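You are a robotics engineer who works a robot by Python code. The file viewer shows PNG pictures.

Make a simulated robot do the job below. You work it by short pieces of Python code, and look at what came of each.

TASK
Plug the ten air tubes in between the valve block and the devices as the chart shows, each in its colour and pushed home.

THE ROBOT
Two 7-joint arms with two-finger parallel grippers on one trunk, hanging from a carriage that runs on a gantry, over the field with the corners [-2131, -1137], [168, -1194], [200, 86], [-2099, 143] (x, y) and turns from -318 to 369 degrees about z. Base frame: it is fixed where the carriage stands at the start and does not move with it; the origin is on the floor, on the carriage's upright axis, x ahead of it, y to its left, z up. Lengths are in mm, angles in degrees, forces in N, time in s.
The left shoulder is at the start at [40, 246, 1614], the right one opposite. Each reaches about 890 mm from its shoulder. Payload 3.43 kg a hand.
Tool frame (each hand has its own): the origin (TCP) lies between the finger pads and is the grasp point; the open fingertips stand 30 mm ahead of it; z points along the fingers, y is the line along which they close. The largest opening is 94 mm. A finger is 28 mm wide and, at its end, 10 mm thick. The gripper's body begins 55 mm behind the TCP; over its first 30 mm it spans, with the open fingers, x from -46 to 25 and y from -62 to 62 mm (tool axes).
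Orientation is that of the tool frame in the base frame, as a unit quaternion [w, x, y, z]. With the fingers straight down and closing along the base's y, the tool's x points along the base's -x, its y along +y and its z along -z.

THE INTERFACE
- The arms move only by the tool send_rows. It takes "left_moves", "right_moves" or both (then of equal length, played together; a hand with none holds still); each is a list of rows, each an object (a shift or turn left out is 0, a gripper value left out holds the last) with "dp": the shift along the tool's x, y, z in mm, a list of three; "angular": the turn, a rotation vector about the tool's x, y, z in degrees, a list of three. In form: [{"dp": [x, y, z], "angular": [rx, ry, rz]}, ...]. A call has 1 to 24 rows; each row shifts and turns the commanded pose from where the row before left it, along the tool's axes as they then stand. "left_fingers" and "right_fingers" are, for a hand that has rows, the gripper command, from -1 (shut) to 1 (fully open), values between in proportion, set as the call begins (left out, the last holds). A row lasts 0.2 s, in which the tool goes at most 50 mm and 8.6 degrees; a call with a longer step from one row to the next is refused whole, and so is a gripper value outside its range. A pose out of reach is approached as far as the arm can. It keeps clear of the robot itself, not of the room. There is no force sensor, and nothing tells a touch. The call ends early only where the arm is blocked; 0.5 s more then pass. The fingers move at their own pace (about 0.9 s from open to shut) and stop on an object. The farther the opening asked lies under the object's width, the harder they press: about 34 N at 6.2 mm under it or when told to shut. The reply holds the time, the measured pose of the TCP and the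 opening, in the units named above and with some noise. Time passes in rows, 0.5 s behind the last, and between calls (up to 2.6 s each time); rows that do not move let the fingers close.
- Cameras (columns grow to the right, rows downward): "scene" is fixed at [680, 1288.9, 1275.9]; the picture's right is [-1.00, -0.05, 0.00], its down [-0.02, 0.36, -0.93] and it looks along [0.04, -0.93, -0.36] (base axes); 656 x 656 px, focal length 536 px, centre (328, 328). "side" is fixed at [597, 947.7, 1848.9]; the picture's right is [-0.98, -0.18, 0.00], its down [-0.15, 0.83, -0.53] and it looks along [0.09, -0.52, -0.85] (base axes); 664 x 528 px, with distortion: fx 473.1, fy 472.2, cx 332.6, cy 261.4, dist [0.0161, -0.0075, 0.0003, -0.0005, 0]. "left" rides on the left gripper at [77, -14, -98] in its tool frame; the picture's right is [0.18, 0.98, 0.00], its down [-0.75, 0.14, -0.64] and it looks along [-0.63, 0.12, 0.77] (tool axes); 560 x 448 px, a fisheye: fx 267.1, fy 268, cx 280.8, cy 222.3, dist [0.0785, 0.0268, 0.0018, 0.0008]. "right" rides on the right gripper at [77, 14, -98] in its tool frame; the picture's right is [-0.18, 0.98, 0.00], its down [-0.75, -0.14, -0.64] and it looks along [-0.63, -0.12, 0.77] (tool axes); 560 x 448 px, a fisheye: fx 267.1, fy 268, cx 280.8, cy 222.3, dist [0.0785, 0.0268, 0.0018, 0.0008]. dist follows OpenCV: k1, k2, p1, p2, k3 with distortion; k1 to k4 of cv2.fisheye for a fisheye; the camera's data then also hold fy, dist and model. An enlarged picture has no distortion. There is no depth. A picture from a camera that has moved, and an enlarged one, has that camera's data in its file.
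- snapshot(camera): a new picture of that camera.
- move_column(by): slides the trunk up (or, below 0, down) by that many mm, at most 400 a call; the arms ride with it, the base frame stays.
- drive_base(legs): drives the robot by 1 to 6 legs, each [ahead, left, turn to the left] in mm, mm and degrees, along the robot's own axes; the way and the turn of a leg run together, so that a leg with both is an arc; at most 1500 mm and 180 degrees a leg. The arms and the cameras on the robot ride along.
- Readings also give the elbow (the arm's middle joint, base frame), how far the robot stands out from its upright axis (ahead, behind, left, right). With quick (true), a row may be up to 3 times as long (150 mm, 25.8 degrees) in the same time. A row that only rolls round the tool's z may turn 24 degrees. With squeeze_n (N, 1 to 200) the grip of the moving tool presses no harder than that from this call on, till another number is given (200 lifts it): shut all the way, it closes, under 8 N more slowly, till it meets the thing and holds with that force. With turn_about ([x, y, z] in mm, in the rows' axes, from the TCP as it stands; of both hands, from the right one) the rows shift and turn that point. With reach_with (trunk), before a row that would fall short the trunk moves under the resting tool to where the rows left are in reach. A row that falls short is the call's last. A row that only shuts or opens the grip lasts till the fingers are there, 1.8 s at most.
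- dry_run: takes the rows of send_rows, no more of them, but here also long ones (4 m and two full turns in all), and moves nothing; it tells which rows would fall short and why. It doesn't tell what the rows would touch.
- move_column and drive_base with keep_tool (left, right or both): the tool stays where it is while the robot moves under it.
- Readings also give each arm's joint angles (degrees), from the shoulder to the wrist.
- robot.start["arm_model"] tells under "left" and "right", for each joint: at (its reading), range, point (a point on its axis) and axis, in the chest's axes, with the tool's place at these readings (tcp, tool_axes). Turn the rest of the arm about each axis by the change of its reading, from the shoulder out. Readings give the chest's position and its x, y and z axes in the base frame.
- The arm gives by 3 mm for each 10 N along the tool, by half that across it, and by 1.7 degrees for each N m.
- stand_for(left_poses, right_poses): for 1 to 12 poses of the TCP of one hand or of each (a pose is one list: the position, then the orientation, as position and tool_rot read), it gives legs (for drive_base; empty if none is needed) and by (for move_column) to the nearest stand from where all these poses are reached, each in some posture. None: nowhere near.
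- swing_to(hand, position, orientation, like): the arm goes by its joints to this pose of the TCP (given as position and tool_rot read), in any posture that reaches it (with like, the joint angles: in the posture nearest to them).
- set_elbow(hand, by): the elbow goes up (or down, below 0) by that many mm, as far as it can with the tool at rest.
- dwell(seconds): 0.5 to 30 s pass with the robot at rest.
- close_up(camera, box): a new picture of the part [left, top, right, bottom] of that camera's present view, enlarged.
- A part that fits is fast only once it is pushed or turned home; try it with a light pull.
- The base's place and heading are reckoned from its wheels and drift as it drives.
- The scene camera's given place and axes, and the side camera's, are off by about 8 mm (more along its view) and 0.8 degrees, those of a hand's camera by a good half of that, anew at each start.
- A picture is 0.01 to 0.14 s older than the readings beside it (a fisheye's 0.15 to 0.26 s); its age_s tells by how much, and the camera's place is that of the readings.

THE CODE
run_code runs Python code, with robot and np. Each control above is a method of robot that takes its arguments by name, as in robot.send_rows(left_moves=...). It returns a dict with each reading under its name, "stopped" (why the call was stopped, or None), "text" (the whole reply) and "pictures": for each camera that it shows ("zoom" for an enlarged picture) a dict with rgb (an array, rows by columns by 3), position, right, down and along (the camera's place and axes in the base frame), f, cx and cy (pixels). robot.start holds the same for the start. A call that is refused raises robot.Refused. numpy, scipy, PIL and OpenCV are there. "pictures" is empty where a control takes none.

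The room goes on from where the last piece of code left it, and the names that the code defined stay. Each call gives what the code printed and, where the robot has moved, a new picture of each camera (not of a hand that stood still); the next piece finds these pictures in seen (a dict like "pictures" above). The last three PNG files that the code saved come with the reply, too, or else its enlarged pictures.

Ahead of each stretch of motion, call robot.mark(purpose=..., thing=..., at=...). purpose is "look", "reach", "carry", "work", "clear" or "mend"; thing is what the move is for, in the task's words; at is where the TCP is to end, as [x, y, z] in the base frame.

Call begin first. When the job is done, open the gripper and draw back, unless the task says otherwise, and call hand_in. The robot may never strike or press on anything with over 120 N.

Request:
begin()

```text
The code runs in /workdir/runs/start0.
t: 0.0
left_position: [251.7, 299.8, 1132.4]
left_tool_rot: [0.0, 0.0, 1.0, 0.0]
left_width: 94.2
left_joint angles: [-29.8, -4.3, 9.4, 127.9, 7.1, -97.9, -17.3]
left_elbow: [-102.0, 226.5, 1300.7]
right_position: [545.2, -31.2, 1195.3]
right_tool_rot: [0.0, 0.001, 1.0, 0.0]
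right_width: 93.9
right_joint angles: [28.2, -9.5, -26.9, 73.5, 20.6, -103.7, 8.0]
right_elbow: [222.2, -179.1, 1333.9]
trunk travel left (down, up): [-767.0, 14.0]
robot x, y, heading: [1.7, -4.1, -0.1]
stands out: [591.0, 170.0, 362.0, 312.0]
chest position: [0.5, 0.6, 1614.9]
chest axes: [[1.0, 0.0, 0.0], [0.0, 1.0, 0.0], [0.0, 0.0, 1.0]]
at 0 s; pictures: scene, right, left, side
```

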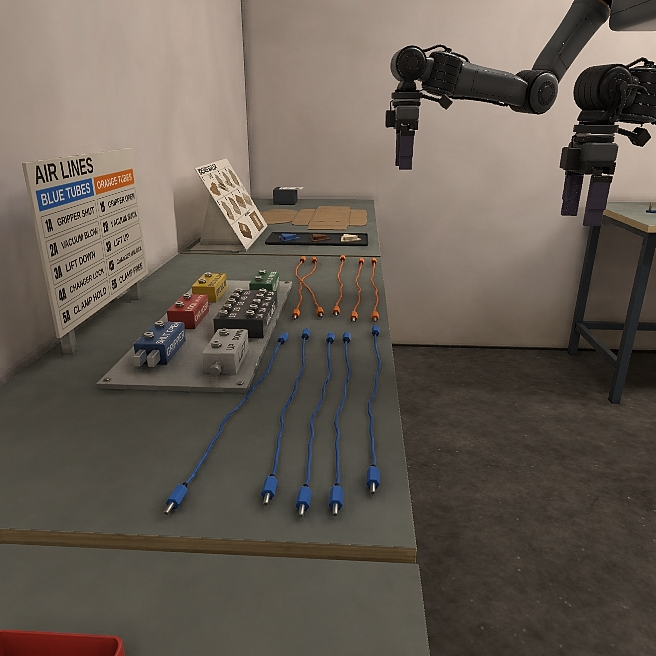

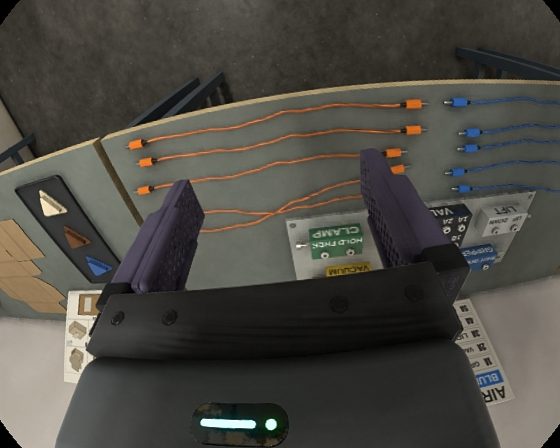

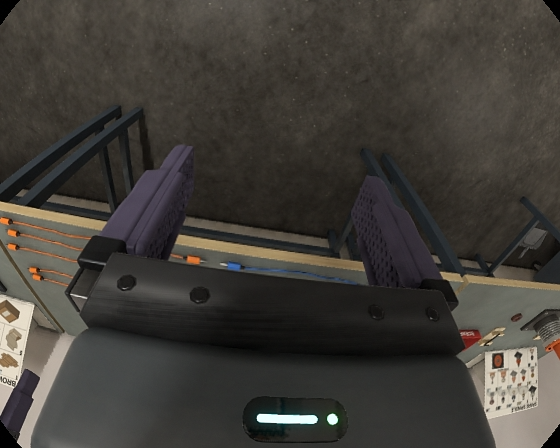

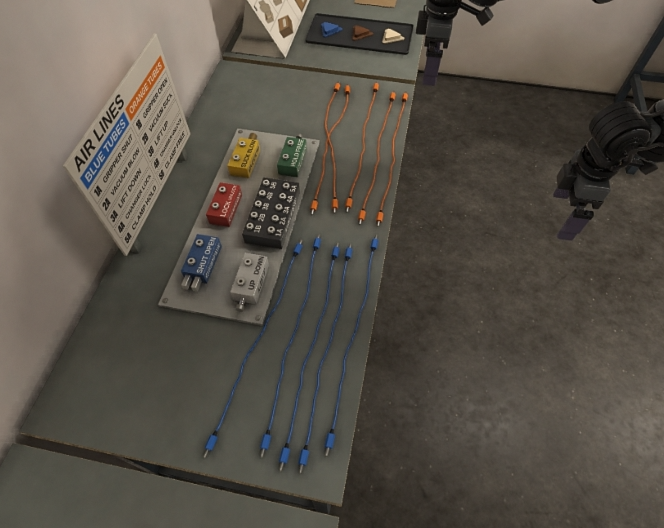

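```python
from PIL import Image
import json
print(robot.start.keys())
print({k:{kk:vv for kk,vv in v.items() if kk!='rgb'} for k,v in robot.start['pictures'].items()})
print(robot.start['arm_model'])
def save(p,name):
    Image.fromarray(p['rgb']).save(name)
Z={}
for n,c,b in [('chart','scene',[10,140,160,350]),('plate_side','side',[150,110,350,330]),('plate_scene','scene',[90,250,310,410])]:
    r=robot.close_up(camera=c,box=b)
    Z[n]=r['pictures']['zoom']; save(Z[n],n+'.png')
    print(n,{kk:vv for kk,vv in Z[n].items() if kk!='rgb'},Z[n]['rgb'].shape)
```

```text
dict_keys(['stopped', 'text', 't', 'left_position', 'left_tool_rot', 'left_width', 'left_joint angles', 'left_elbow', 'right_position', 'right_tool_rot', 'right_width', 'right_joint angles', 'right_elbow', 'trunk travel left (down, up)', 'robot x, y, heading', 'stands out', 'chest position', 'chest axes', 'pictures', 'arm_model'])
{'scene': {'position': array([ 680. , 1288.9, 1275.9]), 'right': array([-0.9989, -0.046 ,  0.    ]), 'down': array([-0.0166,  0.3591, -0.9331]), 'along': array([ 0.043 , -0.9322, -0.3595]), 'f': 536.3, 'cx': 328.0, 'cy': 328.0, 'age_s': 0.046}, 'right': {'position': array([ 467.7,  -16.1, 1293.5]), 'right': array([1.843e-01, 9.829e-01, 3.000e-04]), 'down': array([ 0.7538, -0.1416,  0.6416]), 'along': array([ 0.6307, -0.118 , -0.7671]), 'f': 267.1, 'cx': 280.8, 'cy': 222.3, 'fy': 268.0, 'dist': array([0.0785, 0.0268, 0.0018, 0.0008]), 'model': 'fisheye', 'age_s': 0.199}, 'left': {'position': array([ 176.6,  286.1, 1231.7]), 'right': array([-1.830e-01,  9.831e-01, -4.000e-04]), 'down': array([0.7545, 0.1407, 0.641 ]), 'along': array([ 0.6303,  0.117 , -0.7675]), 'f': 267.1, 'cx': 280.8, 'cy': 222.3, 'fy': 268.0, 'dist': array([0.0785, 0.0268, 0.0018, 0.0008]), 'model': 'fisheye', 'age_s':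 0.171}, 'side': {'position': array([ 597. ,  947.7, 1848.9]), 'right': array([-0.9842, -0.1772,  0.    ]), 'down': array([-0.1501,  0.834 , -0.5309]), 'along': array([ 0.0941, -0.5225, -0.8474]), 'f': 473.1, 'cx': 332.6, 'cy': 261.4, 'fy': 472.2, 'dist': array([ 0.0161, -0.0075,  0.0003, -0.0005,  0.    ]), 'model': 'radial', 'age_s': 0.037}}
{'left': {'at': [-29.79, -4.3, 9.41, 127.88, 7.12, -97.88, -17.34], 'range': [[-66.0, 170.0], [-23.0, 147.0], [-147.0, 147.0], [2.0, 144.0], [-84.0, 84.0], [-115.0, 115.0], [-172.0, 172.0]], 'point': [[40.0, 173.2, 0.0], [40.0, 246.2, 0.0], [-10.4, 238.6, -87.9], [-101.3, 225.9, -308.8], [178.8, 276.6, -301.3], [252.7, 299.7, -290.6], [252.7, 299.7, -345.6]], 'axis': [[0.0, -1.0, 0.0], [0.8679, 0.0, -0.4968], [0.4954, 0.075, 0.8654], [0.1787, -0.9838, -0.017], [-0.1309, -0.0409, 0.9905], [0.2981, -0.9545, 0.0], [-0.0001, 0.0, 1.0]], 'slides': [False, False, False, False, False, False, False], 'tcp': [252.7, 299.7, -480.6], 'tool_axes': [[-1.0, 0.0, -0.0001], [0.0, 1.0, 0.0], [0.0001, 0.0, -1.0]]}, 'right': {'at': [28.21, -9.54, -26.86, 73.54, 20.59, -103.68, 7.96], 'range': [[-66.0, 170.0], [-23.0, 147.0], [-147.0, 147.0], [2.0, 144.0], [-84.0, 84.0], [-115.0, 115.0], [-172.0, 172.0]], 'point': [[40.0, -173.2, 0.0], [40.0, -246.2, 0.0], [87.4, -229.3, -88.3], [221.4, -176.1, -279.1], [469.9, -40.8, -246.8], [545.1, -30.3, -228.3], [545.1, -30.3, -283.3]], 'axis': [[0.0, -1.0, 0.0], [-0.8812, 0.0, -0.4727], [0.4662, 0.1658, -0.869], [0.468, -0.8798, 0.0832], [0.2344, 0.0328, -0.9716], [0.1385, -0.9904, 0.0], [0.0001, 0.0, -1.0]], 'slides': [False, False, False, False, False, False, False], 'tcp': [545.1, -30.3, -418.3], 'tool_axes': [[-1.0, 0.0001, -0.0001], [0.0001, 1.0, 0.0], [0.0001, 0.0, -1.0]]}}
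chart {'position': array([ 680. , 1288.9, 1275.9]), 'right': array([-0.9989, -0.046 ,  0.    ]), 'down': array([-0.0166,  0.3591, -0.9331]), 'along': array([ 0.043 , -0.9322, -0.3595]), 'f': 1675.4, 'cx': 1024.6, 'cy': 587.3, 'age_s': 0.046} (656, 656, 3)
plate_side {'position': array([ 597. ,  947.7, 1848.9]), 'right': array([-0.9842, -0.1772,  0.    ]), 'down': array([-0.1501,  0.834 , -0.5309]), 'along': array([ 0.0941, -0.5225, -0.8474]), 'f': 1124.7, 'cx': 527.7, 'cy': 360.1, 'age_s': 0.037} (524, 664, 3)
plate_scene {'position': array([ 680. , 1288.9, 1275.9]), 'right': array([-0.9989, -0.046 ,  0.    ]), 'down': array([-0.0166,  0.3591, -0.9331]), 'along': array([ 0.043 , -0.9322, -0.3595]), 'f': 1599.2, 'cx': 709.7, 'cy': 322.0, 'age_s': 0.046} (656, 656, 3)
at 0 s; pictures: chart.png, plate_side.png, plate_scene.png
```

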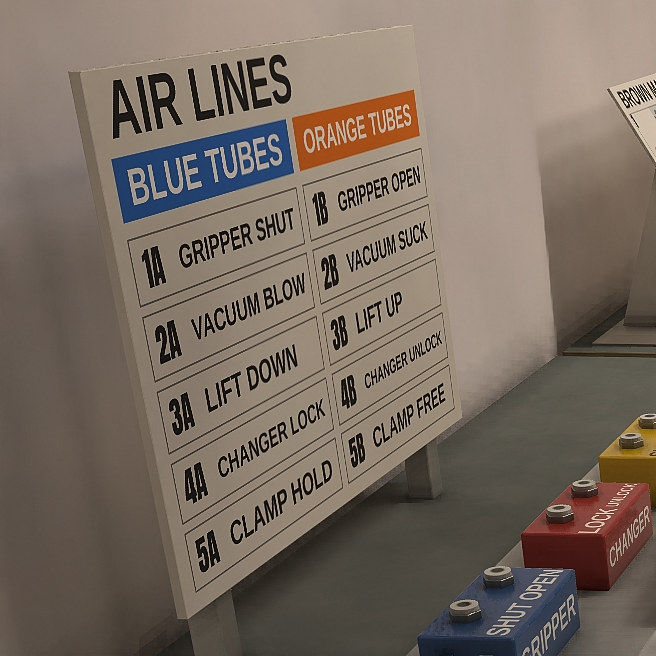

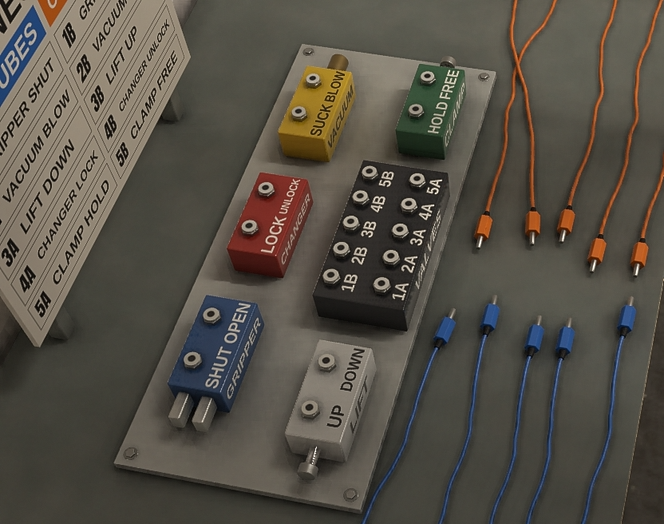

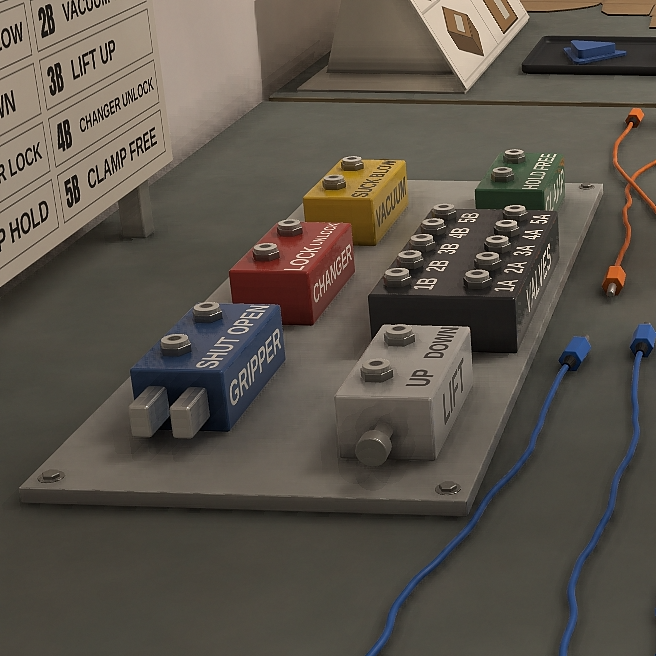

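```python
def cu(n,c,b,sv=True):
    r=robot.close_up(camera=c,box=b)
    Z[n]=r['pictures']['zoom']
    if sv: save(Z[n],n+'.png')
    return Z[n]
cu('a','side',[285,170,395,270]); cu('b','scene',[260,460,390,530]); cu('c','side',[215,160,325,260])
```

```text
at 0 s; pictures: a.png, b.png, c.png
```

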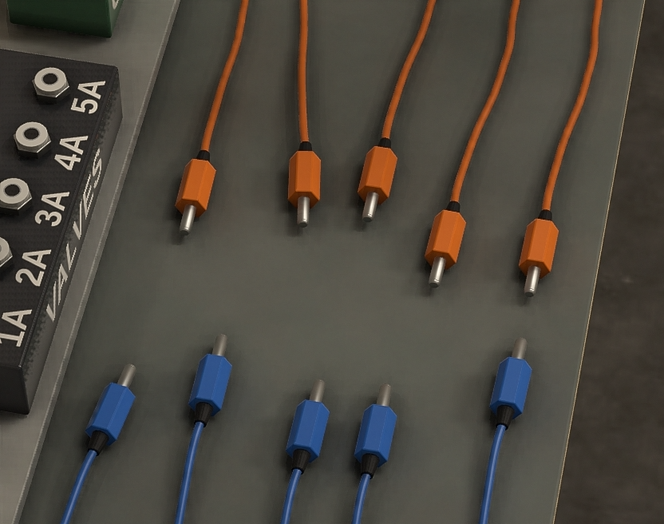

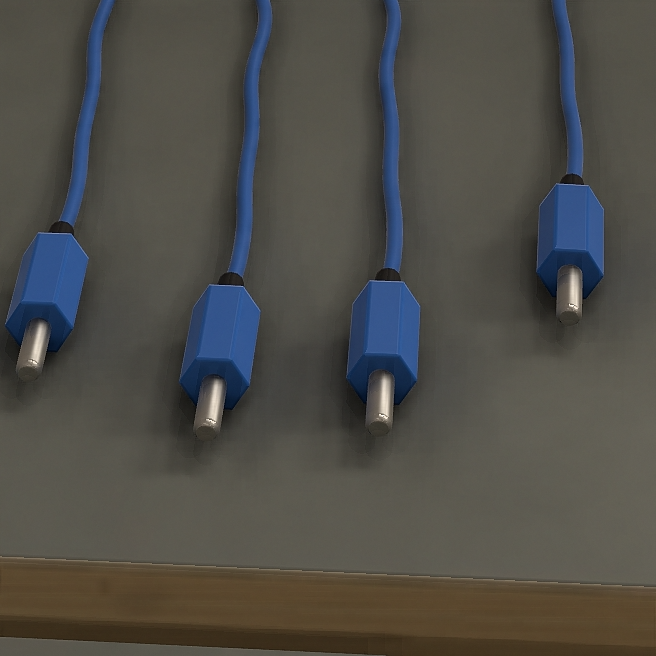

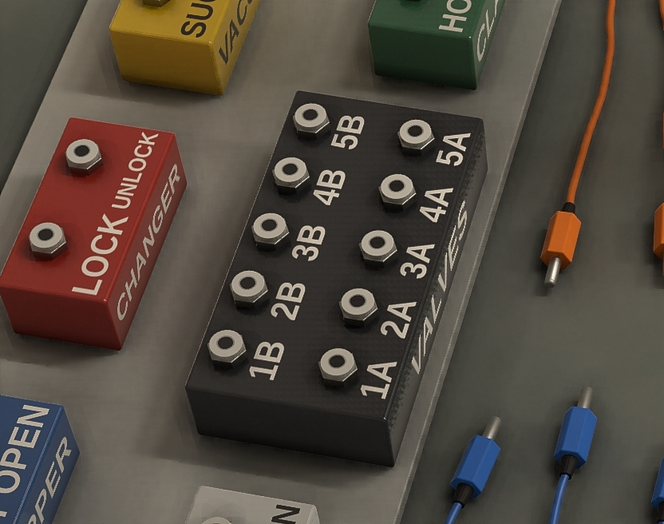

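```python
cu('d','scene',[270,290,390,360]); cu('e','right',[270,80,540,290]); cu('f','scene',[370,30,480,180])
```

```text
at 0 s; pictures: d.png, e.png, f.png
```

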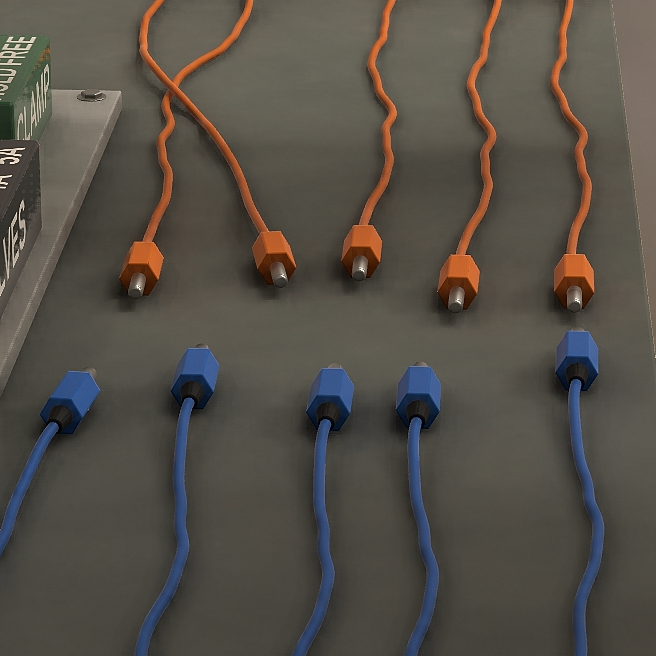

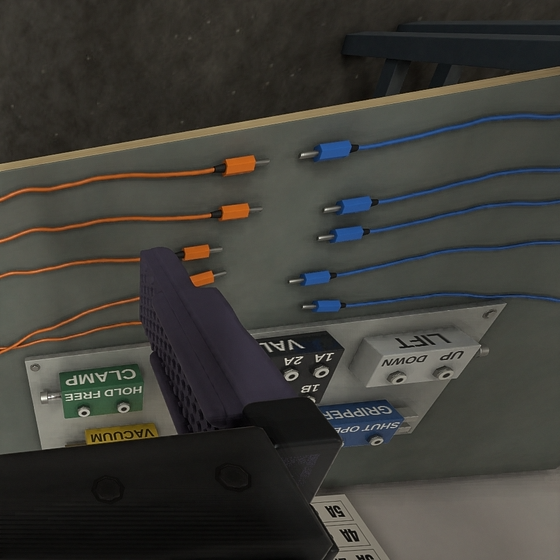

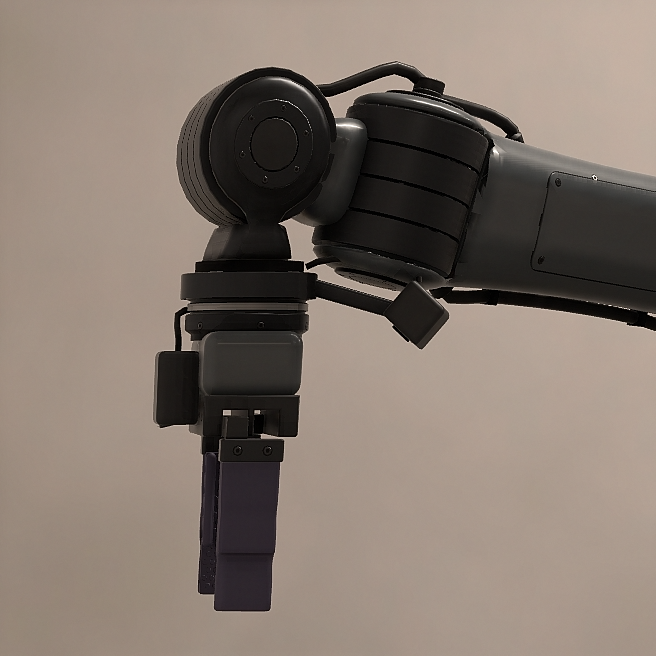

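```python
import cv2
from scipy.spatial.transform import Rotation as Rot
from scipy.optimize import least_squares
np.set_printoptions(precision=1,suppress=True,linewidth=150)
def camR(p):
    M=np.array([p['right'],p['down'],p['along']],float).T
    u,s,vt=np.linalg.svd(M); return u@vt
def ray_c(p,u,v):
    fy=p.get('fy',p['f']); K=np.array([[p['f'],0,p['cx']],[0,fy,p['cy']],[0,0,1.]])
    pt=np.array([[[u,v]]],float)
    if p.get('model')=='fisheye': x=cv2.fisheye.undistortPoints(pt,K,np.array(p['dist'],float))[0,0]
    elif p.get('model')=='radial': x=cv2.undistortPoints(pt,K,np.array(p['dist'],float))[0,0]
    else: x=[(u-p['cx'])/p['f'],(v-p['cy'])/fy]
    d=np.array([x[0],x[1],1.]); return d/np.linalg.norm(d)
def ray(p,u,v): return np.array(p['position'],float),camR(p)@ray_c(p,u,v)
def proj(p,P):
    P=np.atleast_2d(P); X=(P-p['position'])@camR(p)
    fy=p.get('fy',p['f']); K=np.array([[p['f'],0,p['cx']],[0,fy,p['cy']],[0,0,1.]])
    if p.get('model')=='fisheye': return cv2.fisheye.projectPoints(X[None].astype(float),np.zeros(3),np.zeros(3),K,np.array(p['dist'],float))[0][0]
    if p.get('model')=='radial': return cv2.projectPoints(X.astype(float),np.zeros(3),np.zeros(3),K,np.array(p['dist'],float))[0][:,0]
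    return np.c_[p['f']*X[:,0]/X[:,2]+p['cx'],fy*X[:,1]/X[:,2]+p['cy']]
def tri(obs):
    A=np.zeros((3,3));b=np.zeros(3);rs=[]
    for p,u,v in obs:
        o,d=ray(p,u,v);M=np.eye(3)-np.outer(d,d);A+=M;b+=M@o;rs.append((o,M))
    X=np.linalg.solve(A,b); return X,np.array([np.linalg.norm(M@(X-o)) for o,M in rs])
def onz(p,u,v,z):
    o,d=ray(p,u,v); return o+d*(z-o[2])/d[2]
side={'SHUT':(192,359),'OPEN':(211,315),'UP':(310,409),'DOWN':(326,362),'LOCK':(249,227),'UNLOCK':(266,189),'SUCK':(299,113),'BLOW':(313,79),'HOLD':(416,110),'FREE':(428,77),
'1A':(382,284),'2A':(391,257),'3A':(400,230),'4A':(409,205),'5A':(418,180),'1B':(331,276),'2B':(341,249),'3B':(351,222),'4B':(361,197),'5B':(370,172),
's1':(130,453),'s2':(351,495),'s3':(484,76)}
scn={'SHUT':(175,340),'OPEN':(207,307),'UP':(377,364),'DOWN':(399,329),'LOCK':(266,247),'UNLOCK':(289,223),'SUCK':(334,179),'BLOW':(352,160),'HOLD':(502,171),'FREE':(514,153),
'1A':(478,275),'2A':(488,256),'3A':(498,239),'4A':(507,224),'5A':(515,209),'1B':(397,272),'2B':(410,254),'3B':(422,238),'4B':(433,222),'5B':(444,208),
's1':(51,474),'s2':(448,486),'s3':(586,185)}
P0={}
for k in side:
    X,e=tri([(Z['plate_side'],*side[k]),(Z['plate_scene'],*scn[k])]);P0[k]=X;print(k,X,e)
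tips={'o1':((186,232),(136,292),(None)),'o2':((303,223),(280,281),None),'o3':((368,219),(359,273),None),'o4':((435,284),(455,305),None),'o5':((529,292),(574,304),None)}
for k,v in tips.items():
    print(k,*tri([(Z['a'],*v[0]),(Z['d'],*v[1])]))
for k,a,b in [('UP',(310,409),(445,375)),('DOWN',(326,362),(398,378)),('HOLD',(416,110),(123,409)),('FREE',(428,77),(84,412)),('1A',(382,284),(320,373)),('s2',(351,495),(488,314)),('s3',(484,76),(35,367))]:
    print(k,*tri([(Z['plate_side'],*a),(Z['plate_scene'],*scn[k]),(Z['e'],*b)]))
```

```text
SHUT [1024.7  438.   929.9] [6.4 6.4]
OPEN [1023.2  386.   931. ] [6.7 6.7]
UP [897.2 471.7 931.2] [6.8 6.8]
DOWN [896.6 418.9 931.6] [7.1 7.1]
LOCK [1020.4  273.6  932.2] [7.4 7.4]
UNLOCK [1019.2  221.1  932.6] [8.3 8.3]
SUCK [1016.8  107.7  932.4] [8.9 8.9]
BLOW [1016.2   54.   932.9] [9.2 9.2]
HOLD [889.8  80.1 932.8] [9.6 9.6]
FREE [888.4  27.7 933.3] [10. 10.]
1A [867.3 318.4 930.5] [7.8 7.8]
2A [866.4 284.8 932.1] [8.1 8.1]
3A [865.6 249.2 932.4] [8.1 8.1]
4A [864.7 214.8 932.3] [8.6 8.6]
5A [863.9 179.6 932.5] [9.3 9.3]
1B [920.1 319.  931.8] [7.8 7.8]
2B [919.1 284.4 932.5] [7.9 7.9]
3B [918.7 247.6 931.7] [8.2 8.2]
4B [917.5 213.5 932.4] [8.8 8.8]
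5B [917.  177.3 931.8] [8.8 8.8]
s1 [1066.8  526.5  886.4] [5.6 5.6]
s2 [847.8 531.1 886.5] [6.9 6.9]
s3 [836.6 -29.  890.5] [10.6 10.6]
o1 [790.8 220.6 883.4] [9.1 9.1]
o2 [735.3 204.5 883.1] [9.3 9.3]
o3 [704.2 197.2 884.4] [9.6 9.6]
o4 [666.  230.1 883.7] [9.7 9.7]
o5 [620.4 226.6 883.7] [9.6 9.6]
UP [901.1 459.4 919. ] [ 7.8 10.2  4.5]
DOWN [900.  405.  917.9] [ 7.2 11.7  6. ]
HOLD [893.5  56.5 917.3] [ 9.9 14.4  6. ]
FREE [891.6   2.8 917.2] [ 9.6 15.4  7.1]
1A [870.4 303.1 917.6] [ 8.4 11.5  4.8]
s2 [850.5 519.5 873. ] [ 7.6 10.7  5. ]
s3 [837.8 -56.  872.7] [ 9.5 17.   8.7]
at 0 s; pictures: none, as the robot has not moved
```

```python
import time
S0=robot.start
def Rq(q): return Rot.from_quat([q[1],q[2],q[3],q[0]]).as_matrix()
def pose(r,h): return np.array(r[h+'_position'],float),Rq(r[h+'_tool_rot'])
cu('g','scene',[540,95,656,245]); cu('h','side',[535,130,645,250]); cu('i','side',[395,0,505,100])
for n,h in [('f','right'),('g','left'),('h','left'),('i','right')]:
    p,R=pose(S0,h)
    pts=np.array([[0,0,0],[14,57,30],[-14,57,30],[14,-57,30],[-14,-57,30],[14,47,30],[-14,47,30],[14,-47,30],[-14,-47,30],[77,14 if h=='right' else -14,-98]])
    print(n,proj(Z[n],p+pts@R.T).tolist().__repr__()[:0],np.round(proj(Z[n],p+pts@R.T)).tolist())
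```

```text
f  [[269.0, 561.0], [304.0, 629.0], [250.0, 629.0], [282.0, 611.0], [232.0, 611.0], [302.0, 628.0], [248.0, 627.0], [283.0, 612.0], [233.0, 612.0], [434.0, 363.0]]
g  [[384.0, 493.0], [468.0, 593.0], [394.0, 593.0], [350.0, 544.0], [284.0, 543.0], [456.0, 589.0], [384.0, 588.0], [359.0, 548.0], [293.0, 547.0], [611.0, 238.0]]
h  [[241.0, 329.0], [256.0, 476.0], [190.0, 467.0], [235.0, 279.0], [173.0, 271.0], [254.0, 458.0], [188.0, 449.0], [236.0, 296.0], [174.0, 287.0], [538.0, 174.0]]
i  [[243.0, 289.0], [254.0, 437.0], [188.0, 430.0], [271.0, 275.0], [208.0, 268.0], [256.0, 422.0], [190.0, 415.0], [269.0, 289.0], [207.0, 282.0], [485.0, 105.0]]
at 0 s; pictures: g.png, h.png, i.png
```

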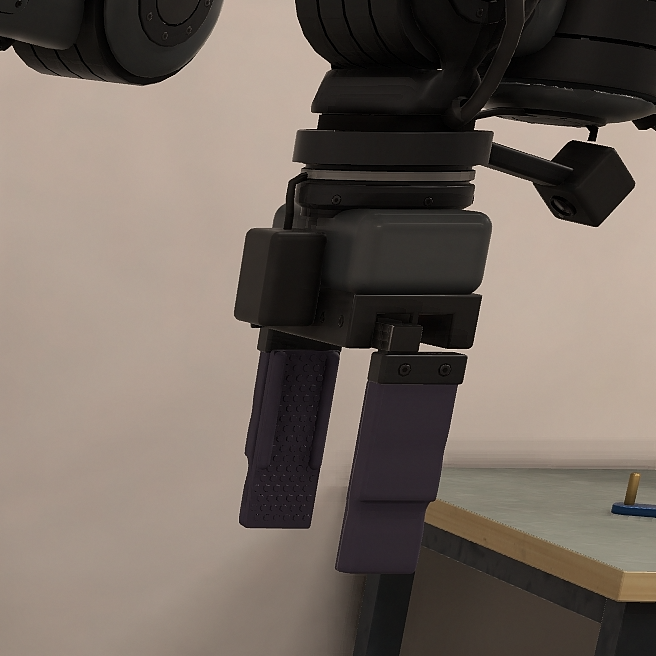

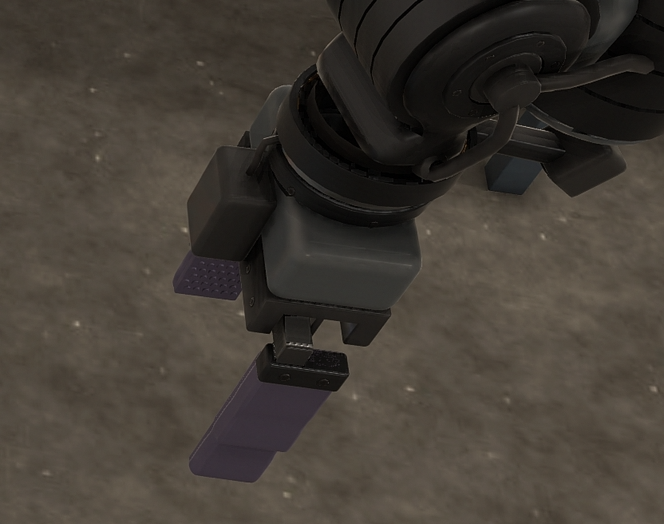

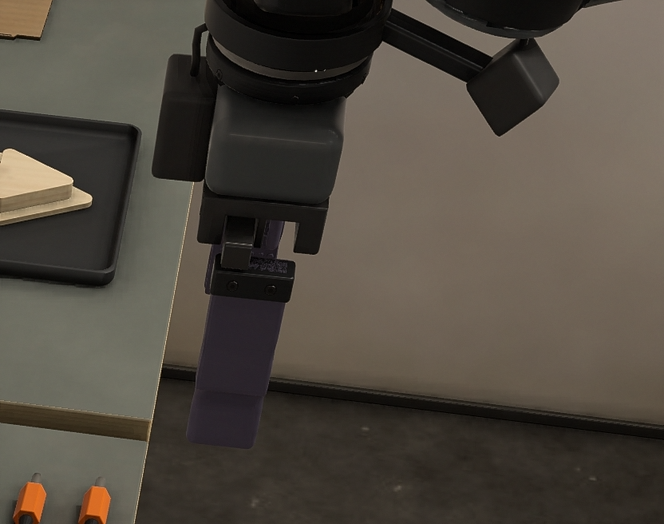

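```python
cu('j','side',[195,400,345,485]); cu('k','side',[315,65,425,135]); cu('l','scene',[285,240,395,300])
```

```text
at 0 s; pictures: j.png, k.png, l.png
```

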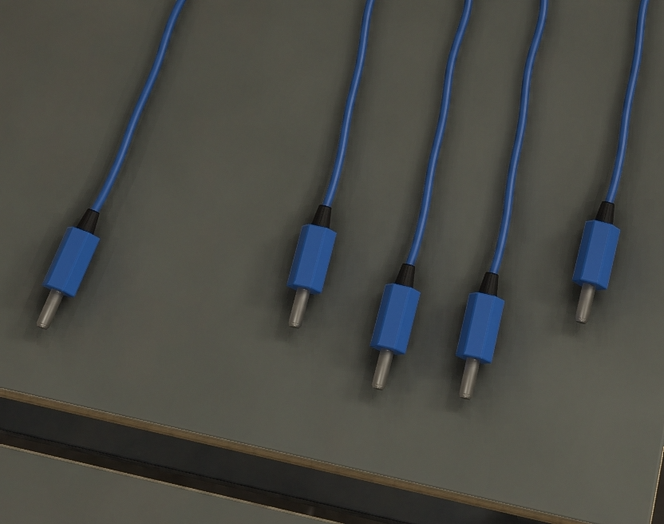

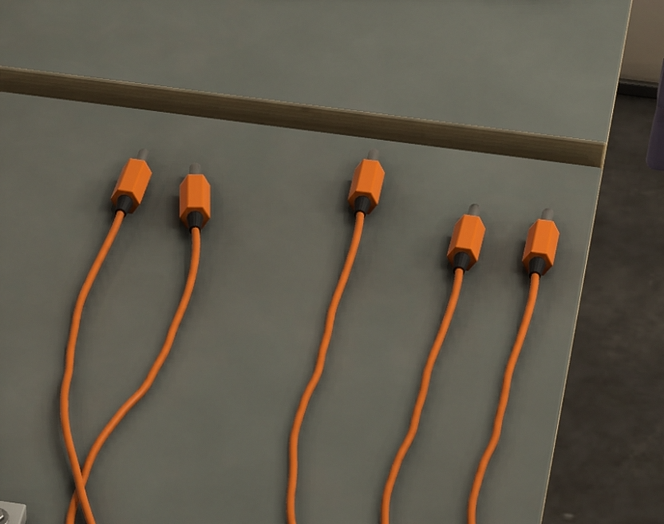

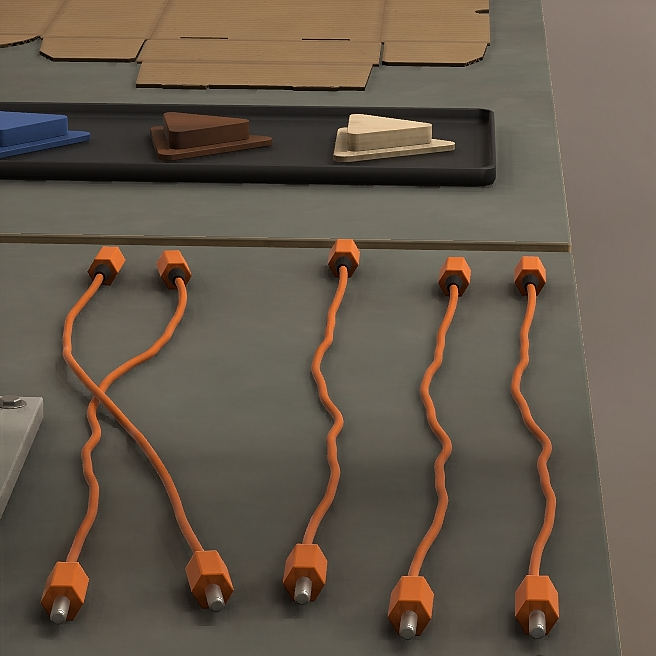

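```python
cu('m','scene',[150,440,280,530]); cu('n','right',[110,120,230,250]); cu('o','right',[280,190,390,290])
```

```text
at 0 s; pictures: m.png, n.png, o.png
```

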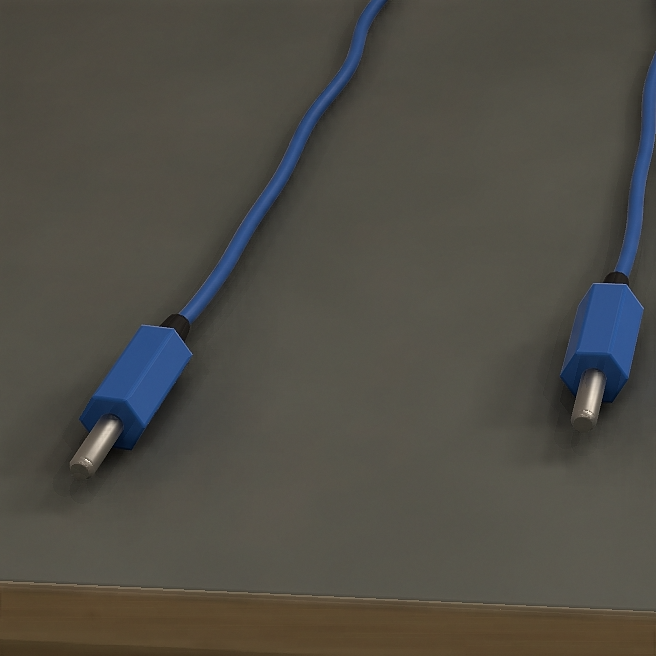

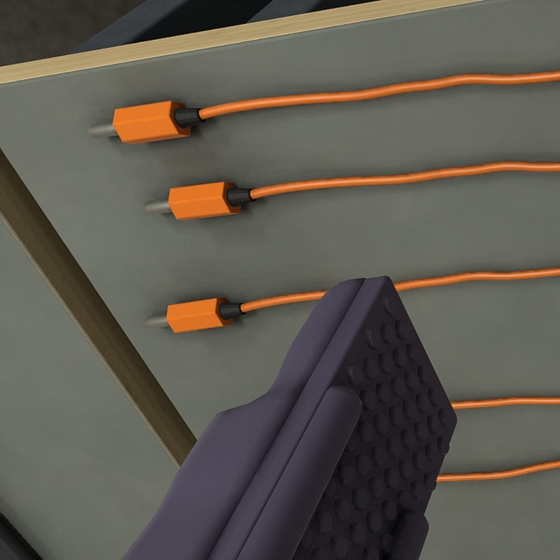

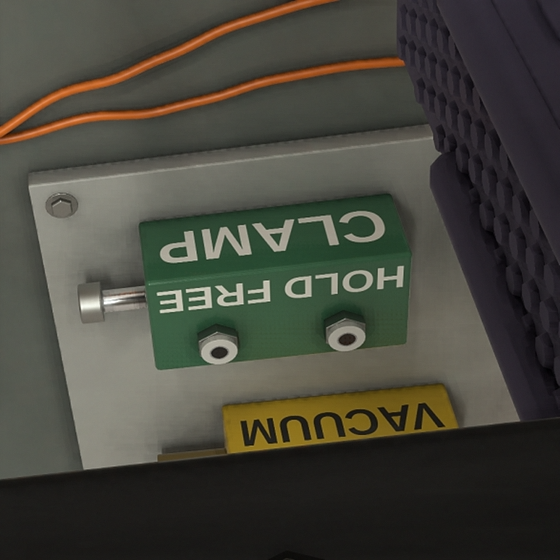

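```python
camof={'plate_side':'side','plate_scene':'scene','a':'side','b':'scene','c':'side','d':'scene','e':'right','f':'scene','g':'scene','h':'side','i':'side','j':'side','k':'side','l':'scene','m':'scene','n':'right','o':'right'}
OBS=[]
for k in side: OBS+= [(k,'plate_side',*side[k]),(k,'plate_scene',*scn[k])]
for k,v in tips.items(): OBS+=[(k+'nt','a',*v[0]),(k+'nt','d',*v[1])]
for k,b in [('UP',(445,375)),('DOWN',(398,378)),('1A',(320,373)),('2A',(292,375)),('s2',(488,314)),('s3',(35,367))]: OBS.append((k,'e',*b))
OBS+=[('HOLD','o',346,339),('FREE','o',219,352),('s3','o',61,207)]
# blue far tips
for k,a,b in [('b1ft',(43,324),('m',81,469)),('b2ft',(295,324),('b',28,371)),('b3ft',(378,386),('b',206,431)),('b4ft',(466,395),('b',379,426)),('b5ft',(582,319),('b',569,316))]:
    OBS+=[(k,'j',*a),(k,*b)]
# boot ends (where tube leaves), orange far
for k,a,b,c in [('o5fb',(535,274),(530,286),(201,115)),('o4fb',(459,269),(454,288),(251,194)),('o3fb',(360,212),(343,268),(243,309)),('o1fb',(196,229),(180,279),None),('o2fb',(121,212),(102,277),None)]:
    OBS+=[(k,'k',*a),(k,'l',*b)]
    if c: OBS.append((k,'n',*c))
for k,a,b,c in [('b1nb',(94,451),(56,423),(347,305)),('b2nb',(200,423),(189,400),(336,275)),('b3nb',(297,470),(326,421),(370,232)),('b4nb',(365,474),(416,419),(379,202)),('b5nb',(502,425),(575,381),(359,148))]:
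    OBS+=[(k,'a',*a),(k,'d',*b),(k,'e',*c)]
KN=[]
for n,h,t,uv in [('f','right',[14,57,30],(270,611)),('f','right',[-14,57,30],(215,611)),('f','right',[-14,-47,30],(199,594)),
 ('g','left',[14,57,30],(415,574)),('g','left',[-14,57,30],(338,574)),('g','left',[14,-47,30],(312,529)),('g','left',[-14,-47,30],(246,528)),
 ('h','left',[14,57,30],(256,485)),('h','left',[-14,57,30],(190,476)),('h','left',[14,-47,30],(238,301)),('h','left',[-14,-47,30],(174,293)),
 ('i','right',[14,57,30],(252,450)),('i','right',[-14,57,30],(186,443))]:
    p,R=pose(S0,h); KN.append((p+R@np.array(t,float),n,*uv))
def corr(p,c):
    q=dict(p); R=camR(p); q['position']=np.array(p['position'])+R@c[3:6]; R2=R@Rot.from_rotvec(np.radians(c[:3])).as_matrix()
    q['right'],q['down'],q['along']=R2.T; return q
names=sorted({o[0] for o in OBS}); cams=['scene','side','right']
X0=np.array([tri([(Z[o[1]],o[2],o[3]) for o in OBS if o[0]==k])[0] for k in names])
ports=[k for k in side if k[0]!='s']
def res(x):
    C={c:x[6*i:6*i+6] for i,c in enumerate(cams)}; X=dict(zip(names,x[18:].reshape(-1,3)))
    Q={n:corr(Z[n],C[c]) for n,c in camof.items()}
    r=[]
    for k,n,u,v in OBS: r+=list((proj(Q[n],X[k])[0]-[u,v])/1.0)
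    for P,n,u,v in KN: r+=list((proj(Q[n],P)[0]-[u,v])/3.0)
    for c in cams:
        s=0.55 if c=='right' else 1
        r+=list(C[c][:3]/(0.6*s))+list(C[c][3:]/(np.array([5,5,9])*s))
    zp=np.array([X[k][2] for k in ports]); r+=list((zp-zp.mean())/0.2)
    zt=np.array([X[k][2] for k in names if k[0] in 'ob']); r+=list((zt-zt.mean())/0.7)
    return np.array(r)
sol=least_squares(res,np.r_[np.zeros(18),X0.ravel()],loss='soft_l1',f_scale=2)
CC={c:sol.x[6*i:6*i+6] for i,c in enumerate(cams)}; W=dict(zip(names,sol.x[18:].reshape(-1,3)))
print({c:np.round(v,2).tolist() for c,v in CC.items()}, np.sqrt(np.mean(sol.fun**2)))
for k in names: print(k,W[k])
print(sol.fun[2*len(OBS):2*len(OBS)+2*len(KN)]*3)
```

```text
{'scene': [-0.63, 0.65, 0.13, 1.02, -1.04, -12.93], 'side': [0.0, -0.2, 0.28, 2.3, -5.1, -3.56], 'right': [-0.5, 0.03, -0.02, 0.02, -3.21, 1.83]} 0.47013659664529817
1A [867.7 300.1 915.3]
1B [922.1 299.7 915.4]
2A [866.4 265.3 915.4]
2B [921.  263.7 915.4]
3A [865.5 228.5 915.4]
3B [920.  227.3 915.3]
4A [864.2 193.6 915.4]
4B [918.8 191.5 915.4]
5A [863.4 157.5 915.4]
5B [917.7 155.6 915.3]
BLOW [1018.9   27.7  915.3]
DOWN [898.7 401.5 915.3]
FREE [887.8  -0.  915.3]
HOLD [889.6  53.9 915.3]
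LOCK [1025.1  252.1  915.4]
OPEN [1028.5  368.1  915.4]
SHUT [1030.   422.3  915.3]
SUCK [1019.8   83.1  915.3]
UNLOCK [1023.6  198.2  915.4]
UP [899.9 455.8 915.4]
b1ft [876.4 823.4 864.9]
b1nb [804.7 337.6 866.3]
b2ft [766.8 804.  865.1]
b2nb [758.7 312.6 865.5]
b3ft [724.6 822.2 865.2]
b3nb [708.  331.2 865.9]
b4ft [686.3 819.1 865.1]
b4nb [675.7 328.2 866. ]
b5ft [642.4 779.8 864.9]
b5nb [616.4 289.4 865.8]
o1fb [ 771.5 -285.9  865.7]
o1nt [788.3 200.7 865.2]
o2fb [ 812.3 -293.1  865. ]
o2nt [731.2 184.9 865. ]
o3fb [ 688.8 -313.3  865.6]
o3nt [699.2 177.  865.7]
o4fb [ 632.4 -278.5  865. ]
o4nt [660.2 211.5 865.5]
o5fb [ 593.7 -280.9  865.5]
o5nt [613.2 208.5 865.6]
s1 [1074.8  511.8  869.9]
s2 [849.8 516.6 869. ]
s3 [833.9 -58.9 868.9]
[ 0.1 -0.1  1.2 -0.4  1.1 -1.   0.4  1.2  5.6  0.6 -0.9  0.1  0.2  0.6 -0.9 -1.7 -0.4 -1.7 -2.6  1.2 -0.4  1.2 -0.3 -0.7 -0.3 -0.9]
at 0 s; pictures: none, as the robot has not moved
```

```python
Q={n:corr(Z[n],CC[c]) for n,c in camof.items()}
zb=865.2
# b4 far in picture b: hex corners of front face, top face
for nm,uv,z in [('topfrontL',(365,353),zb+7.8),('topfrontR',(399,354),zb+7.8),('topbackL',(368,281),zb+7.8),('topbackR',(403,282),zb+7.8),('sideL',(346,377),zb),('sideR',(417,378),zb),('tip',(379,426),zb),('stemL',(366,410),zb),('stemR',(393,410),zb)]:
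    print(nm,onz(Q['b'],*uv,z))
for nm,uv,z in [('bootend',(492,273),zb),('tip',(466,395),zb),('topback',(480,293),zb+7.8),('topfront',(467,356),zb+7.8)]:
    print(nm,onz(Q['j'],*uv,z))
print('hole',onz(Q['o'],211,352,915.3),onz(Q['o'],227,352,915.3),'ring',onz(Q['o'],201,352,915.3),onz(Q['o'],237,352,915.3))
Qs=corr(S0['pictures']['side'],CC['side']);Qc=corr(S0['pictures']['scene'],CC['scene'])
print('table',[onz(Qs,*uv,857.5) for uv in [(343,503),(17,436),(414,84),(222,57)]])
for a,b in [((126,257),(60,338)),((187,140),(142,281)),((68,165),(27,163)),((156,35),(133,149))]:
    print('chart',*tri([(Qs,*a),(Qc,*b)]))
AM=S0['arm_model']
def fk(h,q,full=False):
    m=AM[h]; R=np.eye(3); t=np.zeros(3); pts=[];axs=[]
    for i in range(7):
        a=np.array(m['axis'][i]);a=a/np.linalg.norm(a);p=np.array(m['point'][i])
        pts.append(R@p+t);axs.append(R@a)
        Ri=Rot.from_rotvec(a*np.radians(q[i]-m['at'][i])).as_matrix()
        t=R@(p-Ri@p)+t; R=R@Ri
    P=R@np.array(m['tcp'])+t; RR=R@np.array(m['tool_axes']).T
    return (P,RR,np.array(pts),np.array(axs)) if full else (P,RR)
print(fk('left',S0['left_joint angles']))
```

```text
topfrontL [689.8 804.6 873. ]
topfrontR [682.1 804.6 873. ]
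topbackL [689.8 779.2 873. ]
topbackR [681.6 779.3 873. ]
sideL [694.1 803.5 865.2]
sideR [678.  803.2 865.2]
tip [686.3 819.3 865.2]
stemL [689.3 814.2 865.2]
stemR [683.2 814.  865.2]
bootend [685.4 767.7 865.2]
tip [686.2 819.  865.2]
topback [688.2 778.3 873. ]
topfront [688.4 804.6 873. ]
hole [887.2  -3.5 915.3] [888.5   3.2 915.3] ring [886.4  -7.8 915.3] [889.3   7.5 915.3]
table [array([596.8, 855.4, 857.5]), array([1263.3,  849. ,  857.5]), array([ 569.1, -383.5,  857.5]), array([1224.8, -414.8,  857.5])]
chart [1187.2  434.9  910.3] [0.9 0.9]
chart [1190.    17.9  890.7] [1. 1.]
chart [1188.9  423.5 1208.2] [1.2 1.2]
chart [1176.2    9.3 1207. ] [1.3 1.3]
(array([ 252.6,  299.6, -480.5]), array([[-1., -0., -0.],
       [-0.,  1., -0.],
       [ 0., -0., -1.]]))
at 0 s; pictures: none, as the robot has not moved
```

```python
ALPHA=55.
def R_pick(az,al=ALPHA):
    a=np.array([np.cos(np.radians(az)),np.sin(np.radians(az)),0]);u=np.array([0,0,1.]);s,c=np.sin(np.radians(al)),np.cos(np.radians(al))
    z=s*a-c*u;x=c*a+s*u;return np.c_[x,np.cross(z,x),z]
def R_ins(az,al=ALPHA):
    f=np.array([np.cos(np.radians(az)),np.sin(np.radians(az)),0]);a=np.array([0,0,-1.]);n=-f;s,c=np.sin(np.radians(al)),np.cos(np.radians(al))
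    z=s*a-c*n;x=c*a+s*n;return np.c_[x,np.cross(z,x),z]
sa,ca=np.sin(np.radians(ALPHA)),np.cos(np.radians(ALPHA))
S_T=np.array([ca,0,sa]);N_T=np.array([sa,0,-ca])
TIP_T=np.array([-14,0,30.])+32*S_T+6*N_T
print(TIP_T)
def ik(h,P,R,q0,w=0.02,it=60):
    rg=np.array(AM[h]['range']);q=np.array(q0,float);mid=rg.mean(1);half=(rg[:,1]-rg[:,0])/2
    for _ in range(it):
        p,r,pts,ax=fk(h,q,True)
        e=np.r_[(P-p)/200,Rot.from_matrix(R@r.T).as_rotvec()]
        J=np.r_[np.cross(ax,p-pts).T/200,ax.T]
        Jp=J.T@np.linalg.inv(J@J.T+1e-4*np.eye(6))
        u=(q-mid)/half; g=-u**5*0.5
        dq=Jp@e+(np.eye(7)-Jp@J)@g*(0.5 if _<it-6 else 0)
        n=np.abs(dq).max()
        if n>0.3:dq*=0.3/n
        q=np.clip(q+np.degrees(dq),rg[:,0],rg[:,1])
    p,r=fk(h,q);err=np.linalg.norm(P-p)+200*np.linalg.norm(Rot.from_matrix(R@r.T).as_rotvec())
    return q,err,np.minimum(q-rg[:,0],rg[:,1]-q).min()
poses={}
for k,t,az in [('o1n',(788,200),90),('o5n',(613,208),90),('of',(780,-200),-100),('of2',(640,-150),-125),('of3',(760,-60),-115),('b1n',(790,290),-105),('b5n',(616,237),-90),('bf',(800,740),95),('bf2',(650,680),120),('bf3',(750,600),105)]:
    R=R_pick(az);poses[k]=(np.array([*t,865])-R@TIP_T,R)
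for k in ['SHUT','BLOW','UP','FREE','3A']:
    R=R_ins(0);poses[k]=(W[k]-[0,0,16]-R@TIP_T,R)
t0=time.time()
for hd in [-30,-45,-60]:
  for cz in [1450,1350,1250]:
    Rb=Rot.from_euler('z',hd,degrees=True).as_matrix();c=np.array([190,70,cz]);out=[]
    for k,(P,R) in poses.items():
        q,e,m=ik('left',Rb.T@(P-c),Rb.T@R,[20,40,0,80,0,-60,0])
        out.append(f"{k}:{m:.0f}" if e<1 else f"{k}:X{e:.0f}")
    print(hd,cz,' '.join(out))
print(time.time()-t0)
```

```text
[ 9.3  0.  52.8]
-30 1450 o1n:15 o5n:X54 of:13 of2:9 of3:19 b1n:X19 b5n:X34 bf:X39 bf2:28 bf3:29 SHUT:41 BLOW:33 UP:42 FREE:36 3A:40
-30 1350 o1n:X55 o5n:X170 of:4 of2:X19 of3:5 b1n:X64 b5n:X138 bf:42 bf2:8 bf3:10 SHUT:51 BLOW:35 UP:35 FREE:37 3A:33
-30 1250 o1n:X157 o5n:X312 of:X70 of2:X100 of3:X53 b1n:X173 b5n:X269 bf:25 bf2:X20 bf3:X9 SHUT:39 BLOW:36 UP:23 FREE:22 3A:24
-45 1450 o1n:4 o5n:X59 of:16 of2:6 of3:15 b1n:11 b5n:X66 bf:19 bf2:33 bf3:32 SHUT:51 BLOW:41 UP:40 FREE:41 3A:34
-45 1350 o1n:X83 o5n:X174 of:5 of2:X23 of3:X17 b1n:X104 b5n:X180 bf:29 bf2:13 bf3:13 SHUT:46 BLOW:42 UP:32 FREE:34 3A:25
-45 1250 o1n:X187 o5n:X330 of:2 of2:X113 of3:X102 b1n:X220 b5n:X338 bf:24 bf2:2 bf3:2 SHUT:34 BLOW:30 UP:19 FREE:19 3A:18
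-60 1450 o1n:2 o5n:X43 of:20 of2:5 of3:5 b1n:9 b5n:X93 bf:X16 bf2:25 bf3:29 SHUT:47 BLOW:43 UP:34 FREE:39 3A:25
-60 1350 o1n:X83 o5n:X150 of:9 of2:X54 of3:X60 b1n:X124 b5n:X215 bf:20 bf2:20 bf3:19 SHUT:36 BLOW:42 UP:19 FREE:33 3A:17
-60 1250 o1n:X187 o5n:X301 of:0 of2:X145 of3:X156 b1n:X244 b5n:X392 bf:14 bf2:9 bf3:8 SHUT:30 BLOW:28 UP:16 FREE:18 3A:14
2.1795434951782227
at 0 s; pictures: none, as the robot has not moved
```

```python
import math
class Arm:
    def __init__(s,h):
        m=AM[h];s.a=np.array(m['axis'],float);s.a/=np.linalg.norm(s.a,axis=1)[:,None];s.p=np.array(m['point'],float);s.at=np.array(m['at']);s.rg=np.array(m['range']);s.tcp=np.array(m['tcp']);s.T=np.array(m['tool_axes']).T
        s.K=[np.array([[0,-a[2],a[1]],[a[2],0,-a[0]],[-a[1],a[0],0]]) for a in s.a]
    def fk(s,q):
        N=len(q);R=np.tile(np.eye(3),(N,1,1));t=np.zeros((N,3));pts=[];ax=[];d=np.radians(q-s.at)
        for i in range(7):
            pts.append(R@s.p[i]+t);ax.append(R@s.a[i])
            Ri=np.eye(3)+np.sin(d[:,i])[:,None,None]*s.K[i]+(1-np.cos(d[:,i]))[:,None,None]*(s.K[i]@s.K[i])
            t=np.einsum('nij,nj->ni',R,s.p[i]-Ri@s.p[i])+t;R=R@Ri
        return R@s.tcp+t,R@s.T,np.stack(pts,1),np.stack(ax,1)
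    def ik(s,P,R,q,it=60,null=0.5):
        q=q.copy();mid=s.rg.mean(1);half=(s.rg[:,1]-s.rg[:,0])/2
        for k in range(it):
            p,r,pts,ax=s.fk(q)
            e=np.c_[(P-p)/200,Rot.from_matrix(R@r.transpose(0,2,1)).as_rotvec()]
            J=np.concatenate([np.cross(ax,p[:,None]-pts)/200,ax],2).transpose(0,2,1)
            Jp=J.transpose(0,2,1)@np.linalg.inv(J@J.transpose(0,2,1)+1e-4*np.eye(6))
            g=-((q-mid)/half)**5*(null if k<it-6 else 0)
            dq=np.einsum('nij,nj->ni',Jp,e)+np.einsum('nij,nj->ni',np.eye(7)-Jp@J,g)
            n=np.abs(dq).max(1,keepdims=True);dq*=np.minimum(1,0.3/(n+1e-9))
            q=np.clip(q+np.degrees(dq),s.rg[:,0],s.rg[:,1])
        p,r,pts,ax=s.fk(q);err=np.linalg.norm(P-p,axis=1)+200*np.linalg.norm(Rot.from_matrix(R@r.transpose(0,2,1)).as_rotvec(),axis=1)
        return q,err,np.minimum(q-s.rg[:,0],s.rg[:,1]-q).min(1)
ARM={'left':Arm('left'),'right':Arm('right')}
seeds=np.array([[20,40,0,80,0,-60,0],[40,70,-60,80,0,0,0],[0,10,30,90,0,-60,60],[30,60,50,80,0,-40,-60],[60,20,-40,60,0,-40,0.]])
def evalstand(h,x,y,hd,cz,keys):
    Rb=Rot.from_euler('z',hd,degrees=True).as_matrix();c=np.array([x,y,cz]);n=len(seeds)
    P=np.repeat([Rb.T@(poses[k][0]-c) for k in keys],n,0);R=np.repeat([Rb.T@poses[k][1] for k in keys],n,0)
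    q,e,m=ARM[h].ik(P,R,np.tile(seeds,(len(keys),1)))
    sc=np.where(e<1,m,-e).reshape(-1,n);i=sc.argmax(1)
    return sc.max(1),q.reshape(-1,n,7)[np.arange(len(keys)),i]
for k in ['OPEN','SUCK','1B','5B','HOLD']:
    R=R_ins(0);poses[k]=(W[k]-[0,0,16]-R@TIP_T,R)
KO=['o1n','o5n','of','of2','of3','OPEN','SUCK','UP','FREE','1B','5B'];KB=['b1n','b5n','bf','bf2','bf3','SHUT','BLOW','HOLD','3A']
t0=time.time();RS=[]
for hd in [-15,-30,-45,-60,-75,-90]:
  for cz in [1450,1500,1550,1600]:
    for y in [80,0,-80]:
      s,q=evalstand('left',190,y,hd,cz,KO+KB);RS.append((hd,cz,y,s))
print(time.time()-t0,KO+KB)
for nm,sl in [('all',slice(None)),('or',slice(0,len(KO))),('bl',slice(len(KO),None))]:
    print(nm)
    for r in sorted(RS,key=lambda r:-r[3][sl].min())[:6]: print(r[:3],np.round(r[3][sl]).astype(int))
```

```text
3.78902268409729 ['o1n', 'o5n', 'of', 'of2', 'of3', 'OPEN', 'SUCK', 'UP', 'FREE', '1B', '5B', 'b1n', 'b5n', 'bf', 'bf2', 'bf3', 'SHUT', 'BLOW', 'HOLD', '3A']
all
(-45, 1450, 80) [ 5 -3 48 36 38 59 63 41 47 45 52 22 38 25 32 31 54 57 49 42]
(-60, 1450, 80) [ 2  2 54 36 46 50 55 35 47 32 36 18 15 -4 34 33 51 61 42 27]
(-75, 1450, 80) [  4   6  59  42  43  46  41  31  33  26  25 -27   8 -42  31  42  36  44  28  16]
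(-45, 1500, 80) [ 21  -6  25  34  31  48  52  44  53  50  59 -27  37 -44  34  37  42  46  56  47]
(-30, 1450, 80) [ 16 -55  -4  30  29  49  43  64  44  57  58  -2  33  -3  29  31  42  33  50  50]
(-45, 1450, 0) [  6   0  49  30  38  51  57  41  50  42  49 -28  26 -60  34  38  41  61  48  42]
or
(-90, 1500, 80) [17 16 38 36 29 17 36 22 24 23 19]
(-90, 1450, 80) [15 14 35 36 20 23 36 18 22 22 18]
(-75, 1550, 80) [30 12 32 50 25 27 50 32 40 29 31]
(-75, 1500, 0) [18 11 47 45 33 20 42 21 28 31 24]
(-75, 1450, 0) [10  9 48 41 30 32 40 22 26 31 24]
(-60, 1550, 80) [26  8 19 40 21 36 53 40 58 38 44]
bl
(-45, 1450, 80) [22 38 25 32 31 54 57 49 42]
(-30, 1450, 80) [-2 33 -3 29 31 42 33 50 50]
(-60, 1450, 80) [18 15 -4 34 33 51 61 42 27]
(-75, 1450, 80) [-27   8 -42  31  42  36  44  28  16]
(-45, 1500, 80) [-27  37 -44  34  37  42  46  56  47]
(-15, 1450, 80) [-38  28 -44  26  29  -6 -46  36  56]
at 0 s; pictures: none, as the robot has not moved
```

```python
for i in range(5):
    r=robot.snapshot(camera='left'); p=r['pictures']['left']
    print(r['text'][:300].replace('\n',' | ')); print(p['position'],np.round(p['along'],4).tolist())
print(r.keys())
r=robot.dry_run(left_moves=[{'dp':[0,0,10]}]);print(r['text'])
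cu('p','left',[100,130,230,260]);cu('q','left',[330,150,460,280])
RS=[]
for hd in [-45,-50,-55,-60]:
  for cz in [1440,1460,1480,1500,1520]:
    for y in [80,40,0,-50,-100]:
      s,q=evalstand('left',195,y,hd,cz,KO+KB);RS.append((hd,cz,y,s))
for nm,sl in [('all',slice(None)),('or',slice(0,len(KO))),('bl',slice(len(KO),None))]:
    print(nm)
    for r in sorted(RS,key=lambda r:-r[3][sl].min())[:6]: print(r[:3],np.round(r[3][sl]).astype(int))
```

```text
taken
[ 176.6  286.1 1231.7] [0.6303, 0.117, -0.7675]
taken
[ 176.6  286.1 1231.7] [0.6303, 0.117, -0.7675]
taken
[ 176.6  286.1 1231.7] [0.6303, 0.117, -0.7675]
taken
[ 176.6  286.1 1231.7] [0.6303, 0.117, -0.7675]
taken
[ 176.6  286.1 1231.7] [0.6303, 0.117, -0.7675]
dict_keys(['stopped', 'text', 'taken', 'pictures'])
every row is in reach
all
(-55, 1460, 80) [ 3  1 53 36 45 52 60 37 48 34 40 19 22  9 35 33 50 62 47 32]
(-50, 1440, 80) [ 0  0 51 35 41 52 59 36 45 37 44 26 28 31 31 30 51 59 47 35]
(-50, 1460, 80) [ 4  0 51 36 42 54 62 39 48 38 46 20 29 19 34 32 53 61 50 38]
(-60, 1440, 80) [ 0  2 53 35 45 49 54 33 45 31 35 22 14 24 33 31 49 59 41 27]
(-55, 1440, 80) [ 0  1 52 35 42 50 57 34 45 34 40 25 20 28 30 32 48 59 44 31]
(-45, 1440, 80) [ 1 -1 49 35 39 58 61 40 45 43 50 27 38 33 29 28 57 58 48 39]
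or
(-60, 1460, -100) [15 10 54 30 39 15 46 19 31 37 31]
(-60, 1500, -50) [18 10 56 35 39 21 49 31 37 38 32]
(-55, 1460, -100) [14  9 51 27 47 21 50 27 36 40 34]
(-55, 1500, -50) [17  9 54 33 39 25 52 37 42 40 35]
(-60, 1520, 0) [20  9 47 39 33 32 52 40 43 36 35]
(-60, 1440, -100) [13  8 53 29 42 20 46 25 31 34 31]
bl
(-45, 1440, 80) [27 38 33 29 28 57 58 48 39]
(-50, 1440, 80) [26 28 31 31 30 51 59 47 35]
(-55, 1440, 80) [25 20 28 30 32 48 59 44 31]
(-45, 1460, 80) [20 38 21 32 32 54 57 50 42]
(-50, 1460, 80) [20 29 19 34 32 53 61 50 38]
(-60, 1440, 80) [22 14 24 33 31 49 59 41 27]
at 0 s; pictures: scene, side, p.png, q.png
```

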